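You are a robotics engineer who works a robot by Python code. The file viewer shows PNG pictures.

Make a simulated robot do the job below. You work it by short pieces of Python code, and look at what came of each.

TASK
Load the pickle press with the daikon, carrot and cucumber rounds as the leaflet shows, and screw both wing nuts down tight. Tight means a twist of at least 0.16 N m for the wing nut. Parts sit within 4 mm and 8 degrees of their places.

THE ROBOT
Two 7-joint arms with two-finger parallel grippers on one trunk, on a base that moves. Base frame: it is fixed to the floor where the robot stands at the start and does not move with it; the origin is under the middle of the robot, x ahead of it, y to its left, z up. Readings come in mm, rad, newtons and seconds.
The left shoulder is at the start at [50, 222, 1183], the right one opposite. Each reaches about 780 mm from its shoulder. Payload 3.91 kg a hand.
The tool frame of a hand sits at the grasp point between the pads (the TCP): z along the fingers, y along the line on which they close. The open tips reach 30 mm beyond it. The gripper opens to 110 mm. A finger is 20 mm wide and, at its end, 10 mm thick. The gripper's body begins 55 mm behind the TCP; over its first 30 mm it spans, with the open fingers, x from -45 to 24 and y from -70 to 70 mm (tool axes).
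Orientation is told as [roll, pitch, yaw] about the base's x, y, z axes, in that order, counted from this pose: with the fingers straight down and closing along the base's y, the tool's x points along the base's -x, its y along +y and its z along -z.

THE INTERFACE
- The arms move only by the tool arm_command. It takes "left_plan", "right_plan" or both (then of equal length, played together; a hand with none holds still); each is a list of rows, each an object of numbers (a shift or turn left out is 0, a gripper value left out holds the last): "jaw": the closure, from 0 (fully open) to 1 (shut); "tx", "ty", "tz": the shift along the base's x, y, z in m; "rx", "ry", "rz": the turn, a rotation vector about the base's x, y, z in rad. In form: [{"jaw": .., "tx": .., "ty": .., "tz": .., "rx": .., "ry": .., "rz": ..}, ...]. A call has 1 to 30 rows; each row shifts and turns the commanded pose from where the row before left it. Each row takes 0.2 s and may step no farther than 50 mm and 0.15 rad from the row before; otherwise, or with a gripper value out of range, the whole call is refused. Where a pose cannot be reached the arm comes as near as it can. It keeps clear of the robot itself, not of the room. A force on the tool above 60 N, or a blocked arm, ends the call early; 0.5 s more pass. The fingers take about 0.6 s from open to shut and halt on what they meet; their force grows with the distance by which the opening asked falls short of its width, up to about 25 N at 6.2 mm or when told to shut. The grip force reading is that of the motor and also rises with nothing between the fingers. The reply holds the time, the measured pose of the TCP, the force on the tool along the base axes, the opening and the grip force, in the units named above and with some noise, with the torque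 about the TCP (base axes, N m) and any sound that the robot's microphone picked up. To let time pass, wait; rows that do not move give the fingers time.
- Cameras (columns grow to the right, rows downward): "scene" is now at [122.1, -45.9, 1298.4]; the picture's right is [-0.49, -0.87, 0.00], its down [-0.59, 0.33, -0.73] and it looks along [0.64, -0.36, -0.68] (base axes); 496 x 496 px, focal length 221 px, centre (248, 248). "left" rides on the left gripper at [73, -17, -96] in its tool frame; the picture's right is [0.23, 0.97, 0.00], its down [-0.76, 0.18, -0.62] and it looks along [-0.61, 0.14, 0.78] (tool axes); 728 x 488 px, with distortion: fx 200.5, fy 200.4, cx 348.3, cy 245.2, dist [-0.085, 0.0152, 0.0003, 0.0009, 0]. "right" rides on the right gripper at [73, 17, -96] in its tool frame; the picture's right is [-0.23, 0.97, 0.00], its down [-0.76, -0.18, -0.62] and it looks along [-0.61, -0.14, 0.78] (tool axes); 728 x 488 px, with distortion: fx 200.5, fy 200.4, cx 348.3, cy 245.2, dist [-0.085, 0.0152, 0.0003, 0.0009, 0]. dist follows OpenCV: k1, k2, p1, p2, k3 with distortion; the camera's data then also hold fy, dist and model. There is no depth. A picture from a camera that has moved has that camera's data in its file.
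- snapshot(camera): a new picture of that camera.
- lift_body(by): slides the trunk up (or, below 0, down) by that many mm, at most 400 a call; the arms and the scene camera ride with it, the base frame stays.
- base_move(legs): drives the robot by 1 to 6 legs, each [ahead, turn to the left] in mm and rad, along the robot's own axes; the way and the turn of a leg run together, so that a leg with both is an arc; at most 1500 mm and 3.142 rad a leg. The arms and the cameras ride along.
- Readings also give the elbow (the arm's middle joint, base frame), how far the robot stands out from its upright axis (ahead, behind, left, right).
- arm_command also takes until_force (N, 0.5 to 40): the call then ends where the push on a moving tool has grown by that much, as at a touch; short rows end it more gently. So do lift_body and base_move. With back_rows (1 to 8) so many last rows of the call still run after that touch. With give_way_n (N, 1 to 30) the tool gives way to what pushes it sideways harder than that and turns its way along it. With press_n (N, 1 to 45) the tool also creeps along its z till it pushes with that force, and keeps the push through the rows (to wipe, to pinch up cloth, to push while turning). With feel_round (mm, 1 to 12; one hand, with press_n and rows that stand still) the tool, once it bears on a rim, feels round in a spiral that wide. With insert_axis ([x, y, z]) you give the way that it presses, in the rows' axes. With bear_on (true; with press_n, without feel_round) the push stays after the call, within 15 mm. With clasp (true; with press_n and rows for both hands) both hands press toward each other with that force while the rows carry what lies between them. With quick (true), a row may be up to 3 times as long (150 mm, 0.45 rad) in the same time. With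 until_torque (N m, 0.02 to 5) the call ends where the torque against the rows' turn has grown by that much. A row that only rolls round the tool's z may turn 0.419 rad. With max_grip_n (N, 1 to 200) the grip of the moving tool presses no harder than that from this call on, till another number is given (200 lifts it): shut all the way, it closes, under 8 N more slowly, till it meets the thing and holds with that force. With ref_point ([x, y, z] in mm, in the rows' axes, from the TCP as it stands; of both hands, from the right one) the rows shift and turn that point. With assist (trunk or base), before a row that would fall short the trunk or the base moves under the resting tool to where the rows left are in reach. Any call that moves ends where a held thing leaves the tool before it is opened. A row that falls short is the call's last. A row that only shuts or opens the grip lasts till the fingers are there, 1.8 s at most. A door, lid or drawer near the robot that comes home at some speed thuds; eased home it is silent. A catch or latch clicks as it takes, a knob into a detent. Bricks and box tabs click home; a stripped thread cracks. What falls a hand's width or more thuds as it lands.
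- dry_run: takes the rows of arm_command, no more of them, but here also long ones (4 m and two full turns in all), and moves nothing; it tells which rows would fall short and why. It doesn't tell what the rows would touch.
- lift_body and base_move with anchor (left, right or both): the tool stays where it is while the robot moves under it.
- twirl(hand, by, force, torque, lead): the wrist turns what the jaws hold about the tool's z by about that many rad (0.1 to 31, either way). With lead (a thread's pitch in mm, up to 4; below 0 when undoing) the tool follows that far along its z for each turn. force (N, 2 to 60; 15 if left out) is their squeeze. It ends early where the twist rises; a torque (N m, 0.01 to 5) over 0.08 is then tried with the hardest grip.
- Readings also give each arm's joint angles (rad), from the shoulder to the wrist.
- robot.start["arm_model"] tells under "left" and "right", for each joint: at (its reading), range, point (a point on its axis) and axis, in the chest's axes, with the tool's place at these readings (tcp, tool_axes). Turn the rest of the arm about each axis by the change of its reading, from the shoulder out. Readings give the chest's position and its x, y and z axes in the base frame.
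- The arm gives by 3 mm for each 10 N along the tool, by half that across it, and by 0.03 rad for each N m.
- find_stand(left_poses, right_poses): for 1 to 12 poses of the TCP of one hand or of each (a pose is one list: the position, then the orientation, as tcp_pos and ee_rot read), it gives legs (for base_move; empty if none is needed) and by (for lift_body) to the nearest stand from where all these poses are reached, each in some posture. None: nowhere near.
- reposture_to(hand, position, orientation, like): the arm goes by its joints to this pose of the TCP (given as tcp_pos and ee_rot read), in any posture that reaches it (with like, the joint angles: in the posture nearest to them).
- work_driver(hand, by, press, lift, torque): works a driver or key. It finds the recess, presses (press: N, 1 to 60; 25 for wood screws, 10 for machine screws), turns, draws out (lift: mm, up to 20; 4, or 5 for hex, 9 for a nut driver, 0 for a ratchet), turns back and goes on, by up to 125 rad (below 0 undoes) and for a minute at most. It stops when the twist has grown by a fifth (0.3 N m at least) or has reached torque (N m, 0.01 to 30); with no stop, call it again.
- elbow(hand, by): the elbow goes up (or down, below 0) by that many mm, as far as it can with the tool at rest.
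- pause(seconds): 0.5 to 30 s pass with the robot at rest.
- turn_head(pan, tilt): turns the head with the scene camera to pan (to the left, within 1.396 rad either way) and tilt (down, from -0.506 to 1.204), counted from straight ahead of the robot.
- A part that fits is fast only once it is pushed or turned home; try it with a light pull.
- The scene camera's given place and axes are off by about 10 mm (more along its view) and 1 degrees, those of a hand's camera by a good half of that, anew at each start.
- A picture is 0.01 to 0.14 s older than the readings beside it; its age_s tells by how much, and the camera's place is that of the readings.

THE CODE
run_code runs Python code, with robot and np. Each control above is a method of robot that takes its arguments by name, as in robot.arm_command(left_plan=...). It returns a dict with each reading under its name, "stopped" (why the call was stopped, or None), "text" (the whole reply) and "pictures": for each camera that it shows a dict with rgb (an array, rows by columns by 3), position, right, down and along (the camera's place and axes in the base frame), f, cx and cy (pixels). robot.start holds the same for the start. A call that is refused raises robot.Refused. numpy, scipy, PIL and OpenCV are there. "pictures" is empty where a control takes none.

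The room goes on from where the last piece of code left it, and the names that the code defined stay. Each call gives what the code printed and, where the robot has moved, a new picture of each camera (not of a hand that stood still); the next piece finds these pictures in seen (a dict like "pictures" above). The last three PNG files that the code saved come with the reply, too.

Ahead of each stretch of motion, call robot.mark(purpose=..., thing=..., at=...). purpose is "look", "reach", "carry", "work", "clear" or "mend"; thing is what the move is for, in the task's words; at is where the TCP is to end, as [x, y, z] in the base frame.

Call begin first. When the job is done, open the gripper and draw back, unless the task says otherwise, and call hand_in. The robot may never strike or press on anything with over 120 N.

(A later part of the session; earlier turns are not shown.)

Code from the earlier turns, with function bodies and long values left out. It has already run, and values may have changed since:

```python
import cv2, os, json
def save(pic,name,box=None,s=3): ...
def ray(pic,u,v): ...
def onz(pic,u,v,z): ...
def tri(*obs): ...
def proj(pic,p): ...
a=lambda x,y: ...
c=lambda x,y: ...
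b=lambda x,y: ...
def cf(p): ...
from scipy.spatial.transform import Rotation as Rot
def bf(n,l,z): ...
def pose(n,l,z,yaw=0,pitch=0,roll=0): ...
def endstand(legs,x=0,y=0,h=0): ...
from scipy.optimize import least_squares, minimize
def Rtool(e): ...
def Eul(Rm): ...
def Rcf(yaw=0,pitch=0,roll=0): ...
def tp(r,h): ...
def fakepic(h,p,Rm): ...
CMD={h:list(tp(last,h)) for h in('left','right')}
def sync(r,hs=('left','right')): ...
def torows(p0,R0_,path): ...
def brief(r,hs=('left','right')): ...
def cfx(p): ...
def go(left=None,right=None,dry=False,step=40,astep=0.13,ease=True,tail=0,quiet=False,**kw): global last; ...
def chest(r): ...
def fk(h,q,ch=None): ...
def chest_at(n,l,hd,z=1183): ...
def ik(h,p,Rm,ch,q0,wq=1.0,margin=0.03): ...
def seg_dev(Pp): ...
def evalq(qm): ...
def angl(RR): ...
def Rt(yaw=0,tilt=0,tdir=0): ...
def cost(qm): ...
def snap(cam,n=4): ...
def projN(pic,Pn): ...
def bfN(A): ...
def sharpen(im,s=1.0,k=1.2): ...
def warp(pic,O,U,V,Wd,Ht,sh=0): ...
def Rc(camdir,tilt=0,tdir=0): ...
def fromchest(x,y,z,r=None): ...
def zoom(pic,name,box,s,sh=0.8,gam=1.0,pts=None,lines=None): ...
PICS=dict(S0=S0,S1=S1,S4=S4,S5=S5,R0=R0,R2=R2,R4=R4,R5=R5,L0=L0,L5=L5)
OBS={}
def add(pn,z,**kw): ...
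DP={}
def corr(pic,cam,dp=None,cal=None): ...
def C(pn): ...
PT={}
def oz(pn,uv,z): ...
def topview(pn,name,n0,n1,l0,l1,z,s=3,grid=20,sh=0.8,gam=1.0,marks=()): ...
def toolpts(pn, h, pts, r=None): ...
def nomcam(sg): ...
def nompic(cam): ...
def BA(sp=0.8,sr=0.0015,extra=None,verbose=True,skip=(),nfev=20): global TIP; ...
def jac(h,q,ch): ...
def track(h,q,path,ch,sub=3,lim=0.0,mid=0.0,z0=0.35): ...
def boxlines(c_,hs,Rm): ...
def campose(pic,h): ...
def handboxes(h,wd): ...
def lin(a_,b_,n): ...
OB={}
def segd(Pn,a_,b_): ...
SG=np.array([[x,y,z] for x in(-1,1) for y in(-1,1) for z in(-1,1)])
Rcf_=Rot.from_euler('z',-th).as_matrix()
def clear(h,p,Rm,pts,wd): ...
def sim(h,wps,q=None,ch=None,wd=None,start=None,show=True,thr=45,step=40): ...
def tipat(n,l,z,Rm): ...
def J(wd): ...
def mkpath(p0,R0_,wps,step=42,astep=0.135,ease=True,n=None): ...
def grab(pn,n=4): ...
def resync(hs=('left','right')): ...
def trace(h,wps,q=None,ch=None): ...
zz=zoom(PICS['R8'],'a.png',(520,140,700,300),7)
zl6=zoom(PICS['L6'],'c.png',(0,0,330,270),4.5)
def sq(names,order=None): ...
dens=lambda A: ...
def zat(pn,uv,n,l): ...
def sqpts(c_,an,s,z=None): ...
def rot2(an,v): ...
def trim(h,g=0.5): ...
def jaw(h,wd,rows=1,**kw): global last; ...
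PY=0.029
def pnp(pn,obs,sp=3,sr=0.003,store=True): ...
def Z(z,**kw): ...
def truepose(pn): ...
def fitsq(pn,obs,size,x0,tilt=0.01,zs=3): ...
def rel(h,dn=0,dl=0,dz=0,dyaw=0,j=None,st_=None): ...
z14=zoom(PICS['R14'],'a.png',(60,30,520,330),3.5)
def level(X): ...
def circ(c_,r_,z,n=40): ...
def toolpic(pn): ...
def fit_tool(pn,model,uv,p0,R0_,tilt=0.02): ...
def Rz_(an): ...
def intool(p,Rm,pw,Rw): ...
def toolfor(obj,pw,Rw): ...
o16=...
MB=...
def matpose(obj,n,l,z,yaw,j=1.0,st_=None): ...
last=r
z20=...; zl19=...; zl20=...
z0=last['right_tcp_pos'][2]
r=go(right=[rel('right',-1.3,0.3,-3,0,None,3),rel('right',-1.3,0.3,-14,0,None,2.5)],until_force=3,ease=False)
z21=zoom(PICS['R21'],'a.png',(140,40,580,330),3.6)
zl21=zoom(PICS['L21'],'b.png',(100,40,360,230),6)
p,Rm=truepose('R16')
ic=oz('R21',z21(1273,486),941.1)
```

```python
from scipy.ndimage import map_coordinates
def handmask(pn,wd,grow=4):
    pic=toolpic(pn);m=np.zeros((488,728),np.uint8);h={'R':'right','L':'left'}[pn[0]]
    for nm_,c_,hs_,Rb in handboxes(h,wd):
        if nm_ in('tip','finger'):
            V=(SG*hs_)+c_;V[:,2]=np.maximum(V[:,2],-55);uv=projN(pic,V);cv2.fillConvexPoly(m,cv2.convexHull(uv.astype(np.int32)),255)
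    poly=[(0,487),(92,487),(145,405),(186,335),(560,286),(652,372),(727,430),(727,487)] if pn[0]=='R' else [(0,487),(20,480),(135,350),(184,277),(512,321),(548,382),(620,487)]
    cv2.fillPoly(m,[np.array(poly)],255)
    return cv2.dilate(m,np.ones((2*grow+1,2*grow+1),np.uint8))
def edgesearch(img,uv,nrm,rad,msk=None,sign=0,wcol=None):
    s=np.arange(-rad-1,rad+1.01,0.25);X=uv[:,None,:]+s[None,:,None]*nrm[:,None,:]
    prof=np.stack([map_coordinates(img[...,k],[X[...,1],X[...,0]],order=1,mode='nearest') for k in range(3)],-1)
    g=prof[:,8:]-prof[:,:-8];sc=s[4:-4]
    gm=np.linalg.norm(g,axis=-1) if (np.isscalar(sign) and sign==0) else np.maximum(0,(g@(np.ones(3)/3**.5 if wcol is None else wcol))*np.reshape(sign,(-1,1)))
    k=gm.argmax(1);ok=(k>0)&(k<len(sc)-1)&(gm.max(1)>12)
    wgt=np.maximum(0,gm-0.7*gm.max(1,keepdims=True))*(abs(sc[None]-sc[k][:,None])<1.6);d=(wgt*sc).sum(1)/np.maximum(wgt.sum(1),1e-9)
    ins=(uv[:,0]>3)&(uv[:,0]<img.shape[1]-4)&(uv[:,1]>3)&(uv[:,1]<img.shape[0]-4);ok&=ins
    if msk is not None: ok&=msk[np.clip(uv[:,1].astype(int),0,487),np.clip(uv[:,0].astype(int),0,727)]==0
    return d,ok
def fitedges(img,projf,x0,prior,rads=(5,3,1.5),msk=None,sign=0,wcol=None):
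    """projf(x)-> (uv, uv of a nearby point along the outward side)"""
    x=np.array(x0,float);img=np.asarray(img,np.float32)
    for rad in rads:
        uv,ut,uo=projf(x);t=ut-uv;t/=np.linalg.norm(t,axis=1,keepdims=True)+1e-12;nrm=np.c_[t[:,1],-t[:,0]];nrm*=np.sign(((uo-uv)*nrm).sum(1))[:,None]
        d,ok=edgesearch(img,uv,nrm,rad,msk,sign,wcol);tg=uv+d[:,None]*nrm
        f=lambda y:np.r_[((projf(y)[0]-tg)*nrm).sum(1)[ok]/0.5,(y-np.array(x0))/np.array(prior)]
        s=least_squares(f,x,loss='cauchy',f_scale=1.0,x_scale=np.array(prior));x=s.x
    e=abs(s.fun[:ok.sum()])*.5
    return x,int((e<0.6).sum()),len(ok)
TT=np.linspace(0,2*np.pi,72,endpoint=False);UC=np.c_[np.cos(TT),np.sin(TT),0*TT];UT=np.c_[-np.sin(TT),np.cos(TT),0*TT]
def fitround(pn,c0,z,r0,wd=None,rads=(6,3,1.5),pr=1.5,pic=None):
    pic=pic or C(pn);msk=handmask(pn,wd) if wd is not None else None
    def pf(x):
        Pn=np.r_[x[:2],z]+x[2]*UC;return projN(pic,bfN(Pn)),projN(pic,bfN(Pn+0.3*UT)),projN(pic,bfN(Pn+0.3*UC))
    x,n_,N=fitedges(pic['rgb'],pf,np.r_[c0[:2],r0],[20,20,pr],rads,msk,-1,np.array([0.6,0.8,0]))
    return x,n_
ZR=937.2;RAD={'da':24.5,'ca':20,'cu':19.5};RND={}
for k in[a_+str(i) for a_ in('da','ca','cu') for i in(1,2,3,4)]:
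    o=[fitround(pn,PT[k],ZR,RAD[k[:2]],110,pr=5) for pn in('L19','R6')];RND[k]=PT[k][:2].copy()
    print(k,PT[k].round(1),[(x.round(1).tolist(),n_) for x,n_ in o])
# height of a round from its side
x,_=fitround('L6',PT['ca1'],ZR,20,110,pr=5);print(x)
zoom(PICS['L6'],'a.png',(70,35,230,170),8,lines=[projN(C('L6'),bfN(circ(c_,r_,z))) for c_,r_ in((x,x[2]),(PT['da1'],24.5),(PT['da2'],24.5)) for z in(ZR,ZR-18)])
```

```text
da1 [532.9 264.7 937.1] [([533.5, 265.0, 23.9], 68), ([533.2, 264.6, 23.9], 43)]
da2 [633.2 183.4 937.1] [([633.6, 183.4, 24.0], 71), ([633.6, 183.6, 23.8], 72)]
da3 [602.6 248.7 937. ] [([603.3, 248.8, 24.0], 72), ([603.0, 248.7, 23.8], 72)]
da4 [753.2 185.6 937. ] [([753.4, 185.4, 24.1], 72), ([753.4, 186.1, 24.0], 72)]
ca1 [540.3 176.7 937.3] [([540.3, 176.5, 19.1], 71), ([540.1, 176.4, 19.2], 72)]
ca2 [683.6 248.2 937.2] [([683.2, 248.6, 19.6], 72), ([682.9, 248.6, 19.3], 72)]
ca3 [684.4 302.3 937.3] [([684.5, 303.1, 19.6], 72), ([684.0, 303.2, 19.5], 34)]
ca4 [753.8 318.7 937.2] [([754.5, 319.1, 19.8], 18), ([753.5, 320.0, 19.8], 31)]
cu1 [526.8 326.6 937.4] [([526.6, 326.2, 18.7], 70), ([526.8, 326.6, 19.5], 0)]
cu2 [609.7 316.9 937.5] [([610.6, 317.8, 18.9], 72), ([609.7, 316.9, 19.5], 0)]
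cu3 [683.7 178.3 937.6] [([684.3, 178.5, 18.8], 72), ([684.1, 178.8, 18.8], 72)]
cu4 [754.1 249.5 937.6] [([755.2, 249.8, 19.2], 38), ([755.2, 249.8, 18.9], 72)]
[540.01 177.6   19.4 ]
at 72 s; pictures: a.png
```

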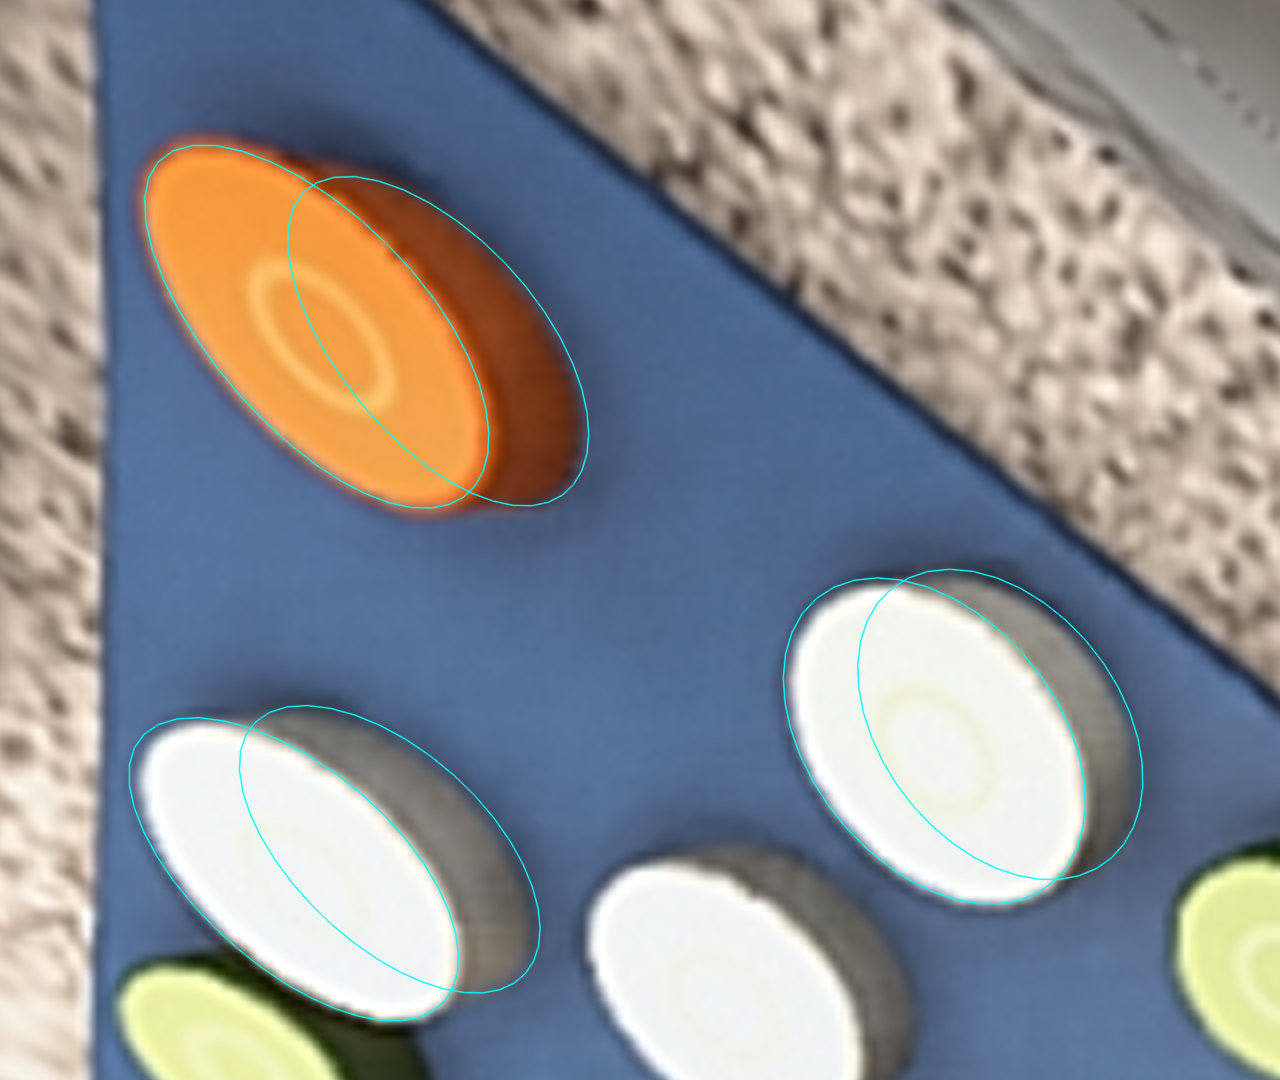

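```python
RAD={'da':24.0,'ca':20.0,'cu':20.0}
for k in RND: RND[k]=PT[k][:2]+[0.3,0.2]
def handclear(h,p,Rm,wd,keys=('rodL','rodR','card'),extra=None):
    p=Rcf_@p;Rm=Rcf_@Rm;best=1e9
    Pn=np.vstack([OB[k][0] for k in keys if k in OB]);ro=np.concatenate([np.full(len(OB[k][0]),OB[k][1]) for k in keys if k in OB])
    near=np.linalg.norm(Pn-p,axis=1)<260
    if not near.any(): return 200
    Q=(Pn[near]-p)@Rm;ro=ro[near]
    for nm_,c_,hs_,Rb in handboxes(h,wd)+(extra or []): best=min(best,(np.linalg.norm(np.maximum(abs((Q-c_)@Rb)-hs_,0),axis=1)-ro).min())
    return best
def slerp(Ra,Rb,s): return Rot.from_rotvec(Rot.from_matrix(Rb@Ra.T).as_rotvec()*s).as_matrix()@Ra
def route(h,pa,Ra,tipb,Rb,ztr,wd,j,rod=94,lift=22,need=17,extra=None,keys=('rodL','rodR','card'),lastv=26):
    """up, round the rod at l=rod, down to tipb"""
    ta=cfx(pa+30*Ra[:,2]);tb=np.array(tipb,float);sg=np.sign(tb[1]-ta[1]);best=None
    cend=min(handclear(h,pa,Ra,wd,keys,extra),handclear(h,tipat(*tb,Rb),Rb,wd,keys,extra))
    cands=[None]+[(nv,d1,d2) for nv in list(range(440,530,15))+list(range(640,740,15)) for d1 in(20,45) for d2 in(20,45,65)]
    for cd in cands:
        pts=[ta+[0,0,lift]] if lift else []
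        if cd is None: pts+=[np.r_[ta[:2]*.75+tb[:2]*.25,ztr],np.r_[ta[:2]*.2+tb[:2]*.8,ztr]]
        else:
            if (rod-sg*cd[1]-ta[1])*sg<5 or (tb[1]-rod-sg*cd[2])*sg<-12: continue
            pts+=[np.array([cd[0],rod-sg*cd[1],ztr]),np.array([cd[0],rod+sg*cd[2],ztr])]
        if lift and ztr-ta[2]-lift>25: pts.insert(1,np.r_[ta[:2]+(pts[1][:2]-ta[:2])*0.3,ztr-8])
        if ztr-tb[2]>8: pts.append(np.r_[tb[:2]+(pts[-1][:2]-tb[:2])*0.25,ztr-4])
        pts.append(tb);L=np.r_[0,np.cumsum(np.linalg.norm(np.diff(np.array([ta]+pts)[:,:2],axis=0),axis=1))][1:];fr=np.clip(L/L[-1]*1.08,0,1)
        if best is not None and best[0]<1e3 and L[-1]>best[0]: continue
        w=[(tipat(*t,slerp(Ra,Rb,s)),slerp(Ra,Rb,s),j) for t,s in zip(pts,fr)]
        if lift: w[0]=w[0]+(22,)
        w[-1]=w[-1]+(lastv,)
        cl=[handclear(h,p,Rm,wd,keys,extra) for p,Rm,_ in mkpath(pa,Ra,[x[:3] for x in w],14,0.1,False)]
        n_=len(cl);req=np.array([min(need,cend-1+3*min(i,n_-1-i)) for i in range(n_)]);viol=np.maximum(0,req-cl).max()
        sc=L[-1]+(1e3+100*viol if viol>0 else 0)
        if best is None or sc<best[0]: best=(sc,w,cd,min(cl))
    print('route',best[2],'len',round(best[0]),'min clear',round(best[3],1),'ends',round(cend,1));return best[1]
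def pickclear(k,camdir,op):
    u=np.array([-np.sin(camdir),np.cos(camdir)]);v=np.array([np.cos(camdir),np.sin(camdir)]);best=99
    for kk,c_ in RND.items():
        if kk!=k:
            d=c_-RND[k];best=min(best,np.hypot(max(0,abs(abs(d@u)-op/2-7)-7),max(0,abs(d@v)-11))-RAD[kk[:2]])
    Rm=Rc(camdir);return round(best,1),round(handclear('left',tipat(*RND[k],925,Rm),Rm,op),1)
for k in RND: print(k,[(a_,pickclear(k,np.radians(a_),2*RAD[k[:2]]+12)) for a_ in(45,135,180,225)])
MC=np.array([579.8,-6.7]);QD={'BL':(1,1),'BR':(1,-1),'FL':(-1,1),'FR':(-1,-1)}
def quad(q_,c_=None,yaw=None): return (MC if c_ is None else c_)+rot2(PY if yaw is None else yaw,np.array(QD[q_])*28.4)
for q_ in QD: print(q_,[(a_,round(handclear('left',tipat(*quad(q_),936.5,Rc(np.radians(a_)+PY)),Rc(np.radians(a_)+PY),53),1)) for a_ in((45,225) if q_ in('BL','FR') else(135,315))])
Rm=CMD['right'][1];RC=Rc(np.pi/2)
wr=[(CMD['right'][0]+bf(-8,-3,30),Rm,J(32),25),(tipat(505,-10,1010,Rc(0.8,0.25,0.6)),Rc(0.8,0.25,0.6),J(40)),(tipat(480,-110,1030,Rc(1.1,0.05,0.6)),Rc(1.1,0.05,0.6),J(40)),(tipat(560,-300,1010,RC),RC,J(40))]
q=sim('right',wr,thr=70);trace('right',wr)
wr2=[(CMD['right'][0]+bf(-3,2,30),Rm,J(32),25),(tipat(640,-5,1040,Rc(0.8,0.25,0.6)),Rc(0.8,0.25,0.6),J(40)),(tipat(680,-110,1060,Rc(1.1,0.05,0.6)),Rc(1.1,0.05,0.6),J(40)),(tipat(610,-310,1010,RC),RC,J(40))]
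q=sim('right',wr2,thr=70);trace('right',wr2)
q=sim('right',[(tipat(570,-388,970,RC),RC,J(36)),(tipat(570,-388,920,RC),RC,J(36))],q=q,thr=70)
```

```text
da1 [(45, (np.float64(7.6), np.float64(101.6))), (135, (np.float64(17.1), np.float64(108.5))), (180, (np.float64(-2.2), np.float64(110.4))), (225, (np.float64(7.6), np.float64(106.4)))]
da2 [(45, (np.float64(1.1), np.float64(54.3))), (135, (np.float64(8.3), np.float64(42.3))), (180, (np.float64(5.0), np.float64(42.0))), (225, (np.float64(1.1), np.float64(-2.4)))]
da3 [(45, (np.float64(3.4), np.float64(85.9))), (135, (np.float64(13.5), np.float64(81.0))), (180, (np.float64(4.2), np.float64(94.4))), (225, (np.float64(3.4), np.float64(53.2)))]
da4 [(45, (np.float64(14.9), np.float64(58.5))), (135, (np.float64(13.6), np.float64(50.9))), (180, (np.float64(-0.1), np.float64(72.1))), (225, (np.float64(14.9), np.float64(51.7)))]
ca1 [(45, (np.float64(29.6), np.float64(24.1))), (135, (np.float64(30.9), np.float64(36.1))), (180, (np.float64(24.0), np.float64(22.4))), (225, (np.float64(29.6), np.float64(25.5)))]
ca2 [(45, (np.float64(7.8), np.float64(122.3))), (135, (np.float64(6.6), np.float64(110.6))), (180, (np.float64(-6.0), np.float64(108.6))), (225, (np.float64(7.8), np.float64(77.6)))]
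ca3 [(45, (np.float64(7.8), np.float64(117.2))), (135, (np.float64(6.6), np.float64(106.2))), (180, (np.float64(-6.0), np.float64(127.7))), (225, (np.float64(7.8), np.float64(107.2)))]
ca4 [(45, (np.float64(18.7), np.float64(50.2))), (135, (np.float64(13.6), np.float64(39.8))), (180, (np.float64(9.2), np.float64(61.7))), (225, (np.float64(18.7), np.float64(41.3)))]
cu1 [(45, (np.float64(5.5), np.float64(162.5))), (135, (np.float64(13.1), np.float64(167.6))), (180, (np.float64(-2.2), np.float64(172.4))), (225, (np.float64(5.5), np.float64(157.0)))]
cu2 [(45, (np.float64(18.4), np.float64(152.9))), (135, (np.float64(10.8), np.float64(149.4))), (180, (np.float64(4.2), np.float64(162.8))), (225, (np.float64(18.4), np.float64(119.7)))]
cu3 [(45, (np.float64(-2.9), np.float64(86.3))), (135, (np.float64(4.3), np.float64(74.3))), (180, (np.float64(9.9), np.float64(39.1))), (225, (np.float64(-2.9), np.float64(30.6)))]
cu4 [(45, (np.float64(11.2), np.float64(55.6))), (135, (np.float64(10.0), np.float64(44.8))), (180, (np.float64(-0.1), np.float64(66.4))), (225, (np.float64(11.2), np.float64(45.8)))]
BL [(45, np.float64(11.2)), (225, np.float64(9.4))]
BR [(135, np.float64(8.4)), (315, np.float64(9.7))]
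FL [(135, np.float64(11.6)), (315, np.float64(10.4))]
FR [(45, np.float64(8.9)), (225, np.float64(10.0))]
right 13 rows; q [ 1.81  0.82 -1.77  1.54 -1.41  1.55 -1.14] elb [ 291. -404. 1232.] maxerr 0.0 {'rodL': (66, 'body', 0), 'rodR': (22, 'body', 0), 'wallR': (9, 'elbow', 11)}
   [573. -11. 980.] [ 1.74  0.36 -1.86  1.86 -1.78  0.96  0.72] [ 389. -309. 1227.] 0.0
   [ 561.  -13. 1005.] [ 1.79  0.39 -1.83  1.92 -1.72  1.01  0.72] [ 383. -315. 1241.] 0.0
   [ 529.  -11. 1025.] [ 1.85  0.39 -1.79  1.99 -1.61  1.11  0.67] [ 378. -313. 1259.] 0.0
   [ 501.  -13. 1038.] [ 1.9   0.38 -1.76  2.04 -1.51  1.19  0.59] [ 375. -312. 1272.] 0.0
   [ 483.  -34. 1048.] [ 1.92  0.43 -1.75  2.07 -1.42  1.27  0.46] [ 364. -323. 1278.] 0.0
   [ 475.  -69. 1056.] [ 1.94  0.52 -1.74  2.07 -1.34  1.35  0.26] [ 347. -344. 1278.] 0.0
   [ 477. -107. 1060.] [ 1.94  0.62 -1.75  2.05 -1.31  1.43  0.04] [ 329. -364. 1273.] 0.0
   [ 492. -143. 1060.] [ 1.92  0.69 -1.75  1.99 -1.33  1.47 -0.2 ] [ 314. -379. 1264.] 0.0
   [ 507. -179. 1059.] [ 1.9   0.75 -1.76  1.92 -1.34  1.5  -0.43] [ 302. -390. 1256.] 0.0
   [ 522. -214. 1056.] [ 1.88  0.79 -1.76  1.83 -1.36  1.53 -0.64] [ 294. -398. 1249.] 0.0
   [ 537. -250. 1051.] [ 1.85  0.81 -1.77  1.72 -1.38  1.54 -0.85] [ 290. -402. 1242.] 0.0
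   [ 553. -284. 1044.] [ 1.82  0.82 -1.77  1.6  -1.4   1.55 -1.05] [ 289. -404. 1236.] 0.0
   [ 560. -300. 1040.] [ 1.81  0.82 -1.77  1.54 -1.41  1.55 -1.14] [ 291. -404. 1232.] 0.0
right 14 rows; q [ 1.77  0.67 -1.75  1.25 -1.41  1.56 -1.27] elb [ 329. -377. 1229.] maxerr 0.0 {'rodL': (56, 'body', 2), 'rodR': (18, 'body', 2), 'wallR': (36, 'elbow', 13)}
   [574.  -9. 980.] [ 1.74  0.35 -1.86  1.86 -1.78  0.96  0.73] [ 391. -307. 1227.] 0.0
   [ 576.   -7. 1008.] [ 1.78  0.35 -1.82  1.85 -1.69  1.01  0.68] [ 388. -306. 1240.] 0.0
   [ 600.   -4. 1038.] [ 1.82  0.28 -1.76  1.69 -1.54  1.11  0.48] [ 396. -288. 1252.] 0.0
   [ 627.   -5. 1062.] [ 1.83  0.19 -1.72  1.46 -1.41  1.24  0.24] [ 406. -262. 1259.] 0.0
   [ 640.  -23. 1076.] [ 1.84  0.16 -1.71  1.32 -1.34  1.35  0.03] [ 409. -253. 1262.] 0.0
   [ 655.  -56. 1084.] [ 1.84  0.15 -1.7   1.18 -1.3   1.47 -0.21] [ 410. -250. 1261.] 0.0
   [ 670.  -91. 1089.] [ 1.83  0.13 -1.71  1.02 -1.3   1.55 -0.44] [ 412. -246. 1259.] 0.0
   [ 684. -127. 1090.] [ 1.82  0.14 -1.71  0.89 -1.31  1.59 -0.67] [ 413. -247. 1255.] 0.0
   [ 685. -165. 1086.] [ 1.81  0.19 -1.72  0.87 -1.32  1.61 -0.85] [ 408. -263. 1251.] 0.0
   [ 676. -202. 1080.] [ 1.8   0.29 -1.73  0.93 -1.34  1.61 -0.98] [ 397. -289. 1248.] 0.0
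   [ 661. -236. 1070.] [ 1.79  0.4  -1.73  1.02 -1.36  1.6  -1.07] [ 381. -317. 1244.] 0.0
   [ 642. -268. 1059.] [ 1.78  0.51 -1.74  1.12 -1.38  1.58 -1.16] [ 361. -343. 1239.] 0.0
   [ 620. -297. 1046.] [ 1.77  0.62 -1.75  1.21 -1.4   1.57 -1.23] [ 339. -367. 1232.] 0.0
   [ 610. -310. 1040.] [ 1.77  0.67 -1.75  1.25 -1.41  1.56 -1.27] [ 329. -377. 1229.] 0.0
right 5 rows; q [ 1.61  0.86 -1.79  1.28 -1.49  1.4  -1.42] elb [ 286. -410. 1189.] maxerr 0.0 {'wallR': (2, 'elbow', 3)}
at 72 s; pictures: none, as the robot has not moved
```

```python
robot.mark(purpose="clear",thing="mat",at=tipat(630,-250,1050,Rc(0.2)).tolist())
jaw('right',32)
Rm=CMD['right'][1];RC=Rc(0.2)
wr=[(CMD['right'][0]+bf(-2,3,30),Rm,J(32),25),(tipat(640,5,1030,Rc(0.45,0.25,0.6)),Rc(0.45,0.25,0.6),J(40)),(tipat(675,-100,1085,Rc(0.25,0.05,0.6)),Rc(0.25,0.05,0.6),J(40)),(tipat(630,-255,1060,RC),RC,J(40))]
R135=Rc(np.radians(135)+PY);R225=Rc(np.radians(225)+PY);R45=Rc(np.radians(45)+PY)
wl=[(tipat(560,235,1060,Rc(2.6)),Rc(2.6),J(60)),(tipat(*RND['da1'],952,R135),R135,J(60),30)]
sim('right',wr,thr=60);sim('left',wl,thr=60);d=go(left=wl,right=wr,dry=True)
if 'short' not in d['text']:
    go(left=wl,right=wr);trim('left');trim('right')
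    for pn in('S22','R22','L22'): grab(pn)
    x,n_=fitround('L22',RND['da1'],ZR,24,60);print(x,n_,cfx(campose(PICS['L22'],'left')[0]),cfx(CMD['left'][0]))
    zoom(PICS['L22'],'a.png',(200,80,500,300),4,lines=[projN(C('L22'),bfN(circ(x,x[2],ZR)))])
```

```text
right cf [575.8  -9.4 965.8] rpy [0.002, 0.431, -2.533] F [0.2, 0.3, -0.8] T [0.03, 0.0, -0.03] w 31.5 gf 0.0 q [1.714, 0.347, -1.883, 1.848, -1.806, 0.942, 0.73] elb [ 393. -305. 1217.]
t 72.1 chestz 1184.8 stopped None ["right joints allow a turn about the tool's z of: [3.142, -3.665]", 'stops so far: 1']
right 12 rows; q [ 1.87  0.51 -1.78  1.17 -1.31  1.62  0.17] elb [ 355. -342. 1261.] maxerr 0.0 {'rodL': (48, 'body', 2), 'rodR': (22, 'body', 2)}
left 8 rows; q [ 1.65  1.33 -1.71  2.3   1.55 -1.51  0.47] elb [ 418.  529. 1189.] maxerr 0.0 {'rodL': (39, 'tip', 0)}
12 rows: every row is in reach
left cf [533.6 264.3 980.4] rpy [-0.003, 0.0, -0.758] F [-0.2, -0.3, 0.3] T [-0.02, -0.01, 0.0] w 60.0 gf 0.1 q [1.499, 1.332, -1.55, 2.3, 1.525, -1.545, 0.478] elb [ 416.  530. 1178.]
right cf [ 629.3 -255.1 1088.7] rpy [0.006, 0.003, 3.346] F [-0.1, -1.0, 0.0] T [0.01, 0.04, 0.02] w 39.5 gf 0.0 q [1.868, 0.52, -1.77, 1.187, -1.319, 1.62, 0.175] elb [ 353. -347. 1259.]
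t 74.9 chestz 1184.8 stopped None ["left joints allow a turn about the tool's z of: [3.491, -2.443]", "right joints allow a turn about the tool's z of: [2.967, -3.142]", 'stops so far: 1']
trim left [-0.3 -0.9 -1.4] [-0.08  0.08 -0.09]
trim right [-1.2 -0.6 -1.6] [-0.25 -0.24  0.29]
[533.56 265.35  23.75] 67 [532.4  263.76 980.88] [533.11 264.49 981.32]
at 75 s; pictures: scene, right, left, a.png
```

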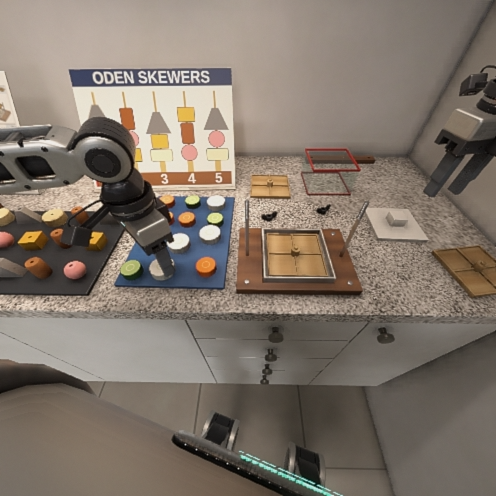

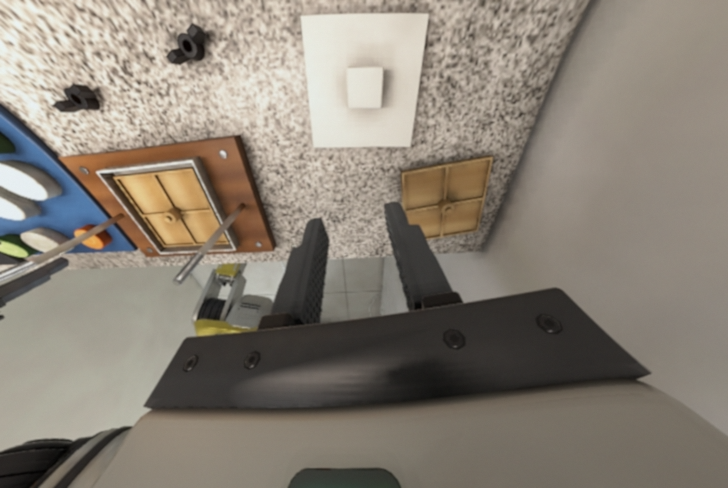

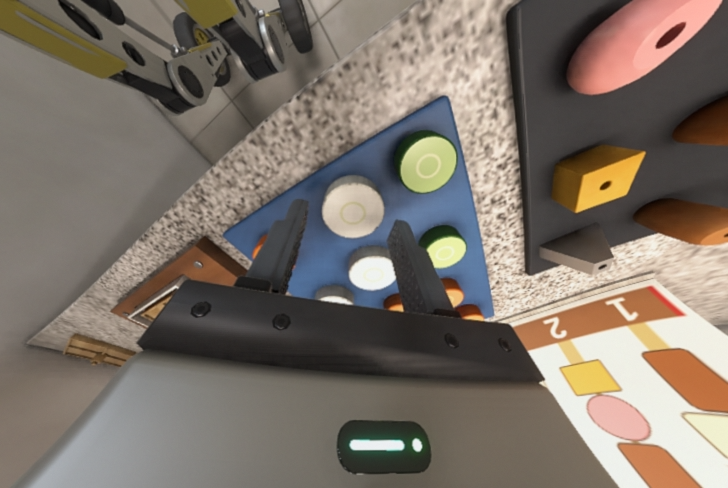

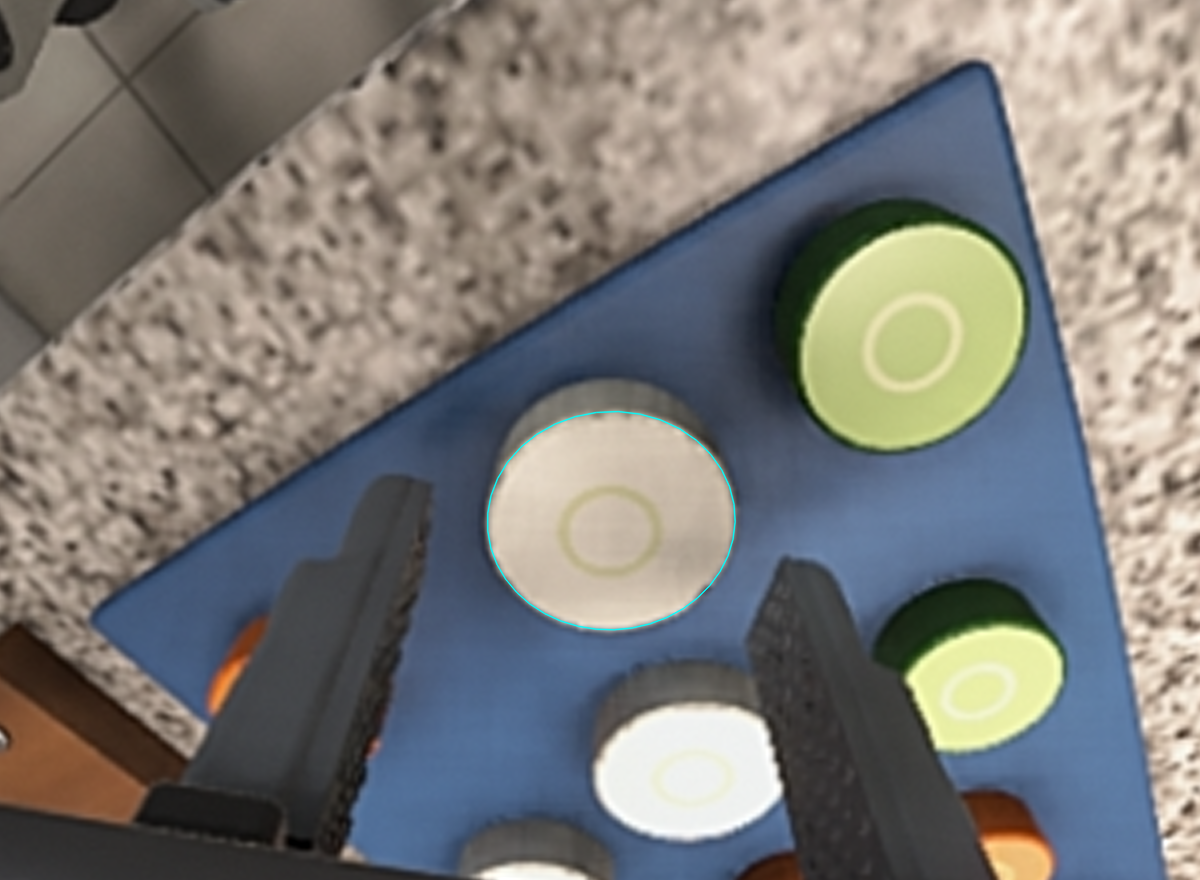

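```python
cnt=[30]
def shot(cam,n=2):
    cnt[0]+=1;pn=cam+str(cnt[0]);grab(pn,n);return pn
def take_round(k,Rm,pn,op):
    r0=RAD[k[:2]];x,n_=fitround(pn,RND[k],ZR,r0-(0.2 if k[:2]=='da' else 0.9),op);p=cfx(campose(PICS[pn],'left')[0]);d=x[:2]-p[:2]
    print(k,'seen',x.round(1),n_,'offset',d.round(1))
    assert n_>35 and np.linalg.norm(x[:2]-RND[k])<4.5,'round not where expected'
    c_=cfx(CMD['left'][0]);t=c_[:2]+d
    go(left=[(tipat(*t,941,Rm),Rm,J(op),14),(tipat(*t,925.5,Rm),Rm,J(op),12)],quiet=True,ease=False)
    r=jaw('left',0,max_grip_n=12);pn=shot('L');p,Rt_=campose(PICS[pn],'left')
    x,n_=fitround(pn,cfx(p),ZR,r0-(0.2 if k[:2]=='da' else 0.9),r['left_grip_width']);held=Rt_.T@(bf(x[0],x[1],ZR)-p)
    print('held',held.round(1),n_,round(x[2],1));assert abs(r['left_grip_width']-2*r0)<4
    del RND[k];return held,pn
def traylines(c_,yaw,z,sizes):
    Pn=[];Tn=[];On=[];sg=[];s=np.linspace(-0.9,0.9,18)
    for size,sign in sizes:
        for kx in range(4):
            u=rot2(yaw+kx*np.pi/2,(1,0));v=rot2(yaw+kx*np.pi/2,(0,1))
            for t in s: Pn.append(np.r_[c_+u*size/2+v*t*size/2,z]);Tn.append(np.r_[v,0]);On.append(np.r_[u,0]);sg.append(sign)
    return np.array(Pn),np.array(Tn),np.array(On),np.array(sg)
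TRAY=(np.array([580.2,-6.6]),0.028,941.1)
def baselines():
    B=np.array([PT[k] for k in('bFL','bBL','bBR','bFR','bFL')]);c_=B[:4].mean(0);Pn=[];Tn=[];On=[]
    for i in range(4):
        v=B[i+1]-B[i];v=v/np.linalg.norm(v);u=np.array([v[1],-v[0],0]);u*=np.sign(u@(B[i]-c_))
        for t in np.linspace(0.04,0.96,22): Pn.append(B[i]+(B[i+1]-B[i])*t);Tn.append(v);On.append(u)
    return np.array(Pn),np.array(Tn),np.array(On),np.full(len(Pn),0)
def autopnp(pn,wd,sets=None,held=None,sp=1.5):
    sets=sets or [traylines(*TRAY,[(135.6,-1),(129.6,1)])]
    Pn,Tn,On,sg=[np.concatenate(x) for x in zip(*sets)];msk=handmask(pn,wd)
    if held is not None:
        tpic=toolpic(pn);cc,rr,hh=held;uv=np.vstack([projN(tpic,cc+(rr+2)*UC+[0,0,dz]) for dz in(0,hh)]);cv2.fillConvexPoly(msk,cv2.convexHull(uv.astype(np.int32)),255)
    def pf(x):
        pic=corr(PICS[pn],pn[0],x);return projN(pic,bfN(Pn)),projN(pic,bfN(Pn+0.3*Tn)),projN(pic,bfN(Pn+0.3*On))
    x,n_,N=fitedges(PICS[pn]['rgb'],pf,np.zeros(6),[sp]*3+[.002]*3,(4,2.5,1.5),msk,sg)
    DP[pn]=x;print(pn,'dp',cfx(x[:3]).round(1),np.degrees(cfx(x[3:])).round(2),n_,'/',N);return n_
FLOOR={'da':930.4,'ca':952.4,'cu':974.4}
def carry_round(kind,held,q_,Rb,c_=None,yaw=None):
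    fl=FLOOR[kind];tipz=fl+(30-held[2])*0+(18-(30-held[2]))   # tip height when the round rests
    t=quad(q_,c_,yaw)-cfx(Rb@np.r_[held[:2],0])[:2]
    robot.mark(purpose="carry",thing={'da':'daikon round','ca':'carrot round','cu':'cucumber round'}[kind],at=tipat(*t,tipz,Rb).tolist())
    w=route('left',*CMD['left'],np.r_[t,tipz+23],Rb,max(tipz+38,975),2*RAD[kind],1.0)
    sim('left',w,thr=30);d=go(left=w,dry=True);assert 'short' not in d['text']
    go(left=w);trim('left');pn=shot('L');return pn,tipz
def check_round(pn,kind,held,q_,c_=None,yaw=None,sets=None,name='a.png'):
    r0=RAD[kind];n_=autopnp(pn,2*r0,sets,(held,r0,18));p,Rt_=truepose(pn);now=cfx(p+Rt_@held);tg=quad(q_,c_,yaw);d=tg-now[:2]
    print('round at',now.round(1),'target',tg.round(1),'shift',d.round(1))
    cm=MC if c_ is None else c_;ym=PY if yaw is None else yaw
    Ls=[sqpts(np.r_[TRAY[0],TRAY[2]],TRAY[1],135.6),sqpts(np.r_[cm,FLOOR[kind]+3.4],ym,116.6)]
    if name: zoom(PICS[pn],name,(130,50,570,320),3,lines=[projN(C(pn),bfN(dens(L))) for L in Ls]+[projN(C(pn),bfN(circ(now,r0,now[2])))])
    return d,now[2]-18-FLOOR[kind]
robot.mark(purpose="reach",thing="daikon round",at=tipat(*RND['da1'],925.5,R135).tolist())
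held,pn=take_round('da1',R135,'L22',60)
pn,tipz=carry_round('da',held,'FL',R135)
d,gap=check_round(pn,'da',held,'FL')
```

```text
da1 seen [533.6 265.3  23.8] 67 offset [1.2 1.6]
left cf [535.1 265.5 956.5] rpy [-0.003, -0.002, -0.758] F [0.1, 0.1, 0.4] T [0.01, -0.01, -0.04] w 46.2 gf 12.5 q [1.442, 1.33, -1.581, 2.286, 1.457, -1.487, 0.469] elb [ 423.  531. 1173.]
t 77.3 chestz 1184.8 stopped None ["left joints allow a turn about the tool's z of: [3.491, -2.443]", 'stops so far: 1']
held [-0.5 -0.2 20.1] 39 24.0
route (485, 20, 45) len 296 min clear 11.3 ends 11.3
left 10 rows; q [ 1.5   0.44 -1.5   1.83  1.52 -1.63  0.89] elb [ 553.  310. 1166.] maxerr 0.0 {'rodL': (11, 'body', 9)}
10 rows: every row is in reach
left cf [554.7  23.6 991. ] rpy [-0.003, -0.002, -0.758] F [-1.1, -0.3, 0.1] T [-0.02, 0.0, -0.01] w 46.2 gf 12.1 q [1.543, 0.445, -1.569, 1.82, 1.543, -1.567, 0.885] elb [ 552.  310. 1185.]
t 79.8 chestz 1190.2 stopped None ["left joints allow a turn about the tool's z of: [3.84, -2.094]", 'stops so far: 1']
trim left [ 3.6  2.1 -0.2] [-0.11 -0.02 -0.1 ]
L32 dp [ 0.5 -0.2 -1.9] [-0.01  0.02  0.03] 80 / 144
round at [553.9  22.6 969.5] target [550.6  20.9] shift [-3.3 -1.7]
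at 80 s; pictures: scene, left, a.png
```

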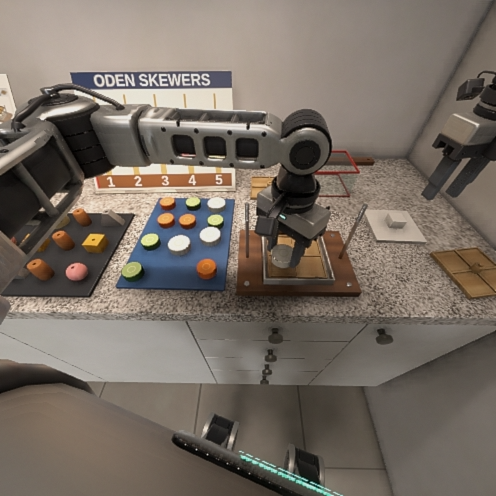

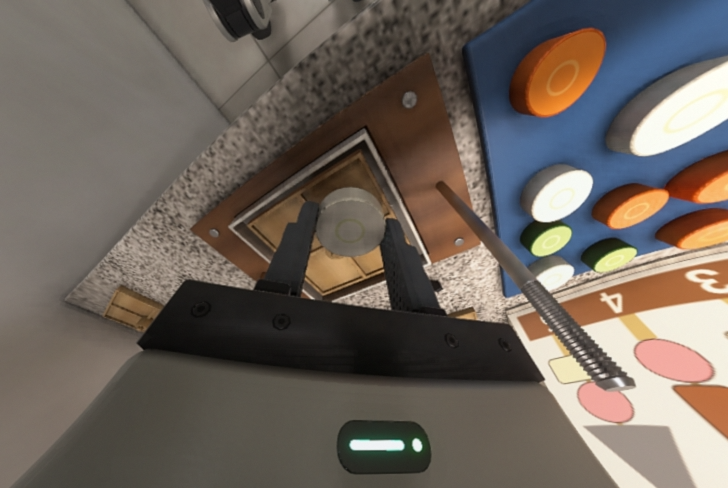

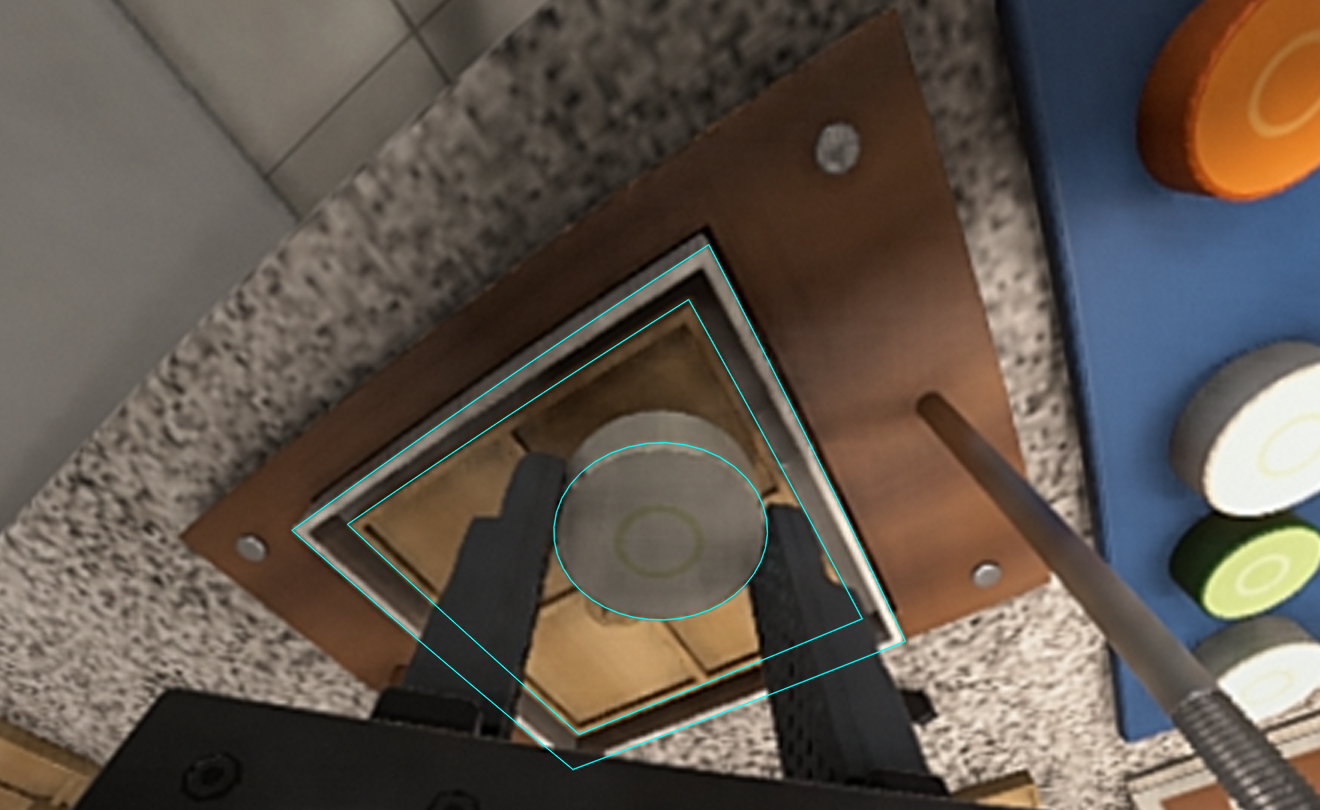

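```python
NAME={'da':'daikon round','ca':'carrot round','cu':'cucumber round'}
def set_round(kind,d,gap):
    z0=CMD['left'][0][2]
    r=go(left=[rel('left',d[0],d[1],-5,0,None,5),rel('left',d[0],d[1],-gap-3,0,None,4.8)],until_force=2.5,ease=False,quiet=True)
    print('sank',round(z0-r['left_tcp_pos'][2],1),'of',round(gap,1),'F',r['left_force'],'stopped',bool(r['stopped']))
    assert abs(z0-r['left_tcp_pos'][2]-gap)<2.8,'touched at the wrong height'
    resync(['left']);robot.mark(purpose="clear",thing=NAME[kind],at=(CMD['left'][0]+[0,0,22]).tolist())
    jaw('left',2*RAD[kind]+(4.5 if kind=='da' else 7));return shot('L')
def to_round(k,Rm,op,kind_prev):
    robot.mark(purpose="reach",thing=NAME[k[:2]],at=tipat(*RND[k],925.5,Rm).tolist())
    w=route('left',*CMD['left'],np.r_[RND[k],952],Rm,FLOOR[kind_prev]+42,op,J(op));w[0]=w[0][:2]+(None,)+w[0][3:]
    sim('left',w,thr=30);d=go(left=w,dry=True);assert 'short' not in d['text']
    go(left=w);trim('left');return shot('L')
pr=set_round('da',d,gap);zoom(PICS[pr],'a.png',(130,50,570,320),3)
pn=to_round('da2',R135,58,'da')
held,pn=take_round('da2',R135,pn,58)
pn,tipz=carry_round('da',held,'BR',R135)
d,gap=check_round(pn,'da',held,'BR',name='b.png')
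print(fitround(pn,quad('FL'),948.4,23.8,48),quad('FL'))
```

```text
sank 22.0 of 21.1 F [0.6, -0.9, 0.2] stopped True
left cf [548.5  20.2 969.4] rpy [-0.004, 0.0, -0.758] F [-0.5, -0.2, 0.5] T [-0.02, 0.0, 0.02] w 52.2 gf 0.1 q [1.503, 0.435, -1.593, 1.826, 1.497, -1.534, 0.902] elb [ 554.  308. 1172.]
t 82.3 chestz 1190.2 stopped None ["left joints allow a turn about the tool's z of: [3.84, -2.094]", 'stops so far: 1']
route (700, 45, 20) len 1749 min clear 11.3 ends 13.5
left 11 rows; q [ 1.45  0.91 -1.47  1.83  1.5  -1.59  0.43] elb [ 506.  443. 1168.] maxerr 0.0 {'rodL': (13, 'body', 0)}
11 rows: every row is in reach
left cf [633.8 182.2 979.4] rpy [-0.004, -0.002, -0.758] F [-0.3, 0.7, 0.0] T [-0.02, -0.01, 0.03] w 58.1 gf 0.0 q [1.541, 0.913, -1.569, 1.834, 1.548, -1.552, 0.431] elb [ 509.  442. 1171.]
t 85.0 chestz 1180.4 stopped None ["left joints allow a turn about the tool's z of: [3.316, -2.443]", 'stops so far: 1']
trim left [ 0.  -2.1 -2.4] [-0.18 -0.   -0.07]
da2 seen [633.3 183.   23.7] 70 offset [0.  2.1]
left cf [634.1 185.7 957.3] rpy [0.004, 0.004, -0.758] F [0.2, 0.4, 0.0] T [0.02, 0.02, -0.01] w 45.9 gf 11.6 q [1.497, 0.913, -1.588, 1.829, 1.506, -1.517, 0.428] elb [ 507.  441. 1166.]
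t 87.0 chestz 1180.4 stopped None ["left joints allow a turn about the tool's z of: [3.316, -2.443]", 'stops so far: 1']
held [-1.9 -0.  19.8] 42 24.0
route (655, 45, 20) len 232 min clear 8.5 ends 8.5
left 9 rows; q [ 1.52  0.24 -1.5   1.43  1.52 -1.62  0.7 ] elb [ 554.  250. 1167.] maxerr 0.0 {'rodL': (20, 'cam', 5), 'rodR': (8, 'body', 8)}
9 rows: every row is in reach
left cf [606.8 -31.8 990.4] rpy [0.004, 0.004, -0.758] F [-0.8, 0.5, -0.1] T [-0.01, -0.03, -0.02] w 45.9 gf 11.8 q [1.541, 0.239, -1.541, 1.429, 1.539, -1.597, 0.7] elb [ 555.  253. 1177.]
t 89.2 chestz 1184.2 stopped None ["left joints allow a turn about the tool's z of: [3.665, -2.269]", 'stops so far: 1']
trim left [-0.8  0.9  0.1] [0.31 0.   0.01]
L36 dp [ 2.   0.8 -2.4] [ 0.03 -0.02 -0.13] 85 / 144
round at [610.2 -32.8 970. ] target [609.  -34.3] shift [-1.2 -1.5]
(array([548.46,  19.62,  23.76]), 68) [550.59  20.86]
at 89 s; pictures: scene, left, a.png, b.png
```

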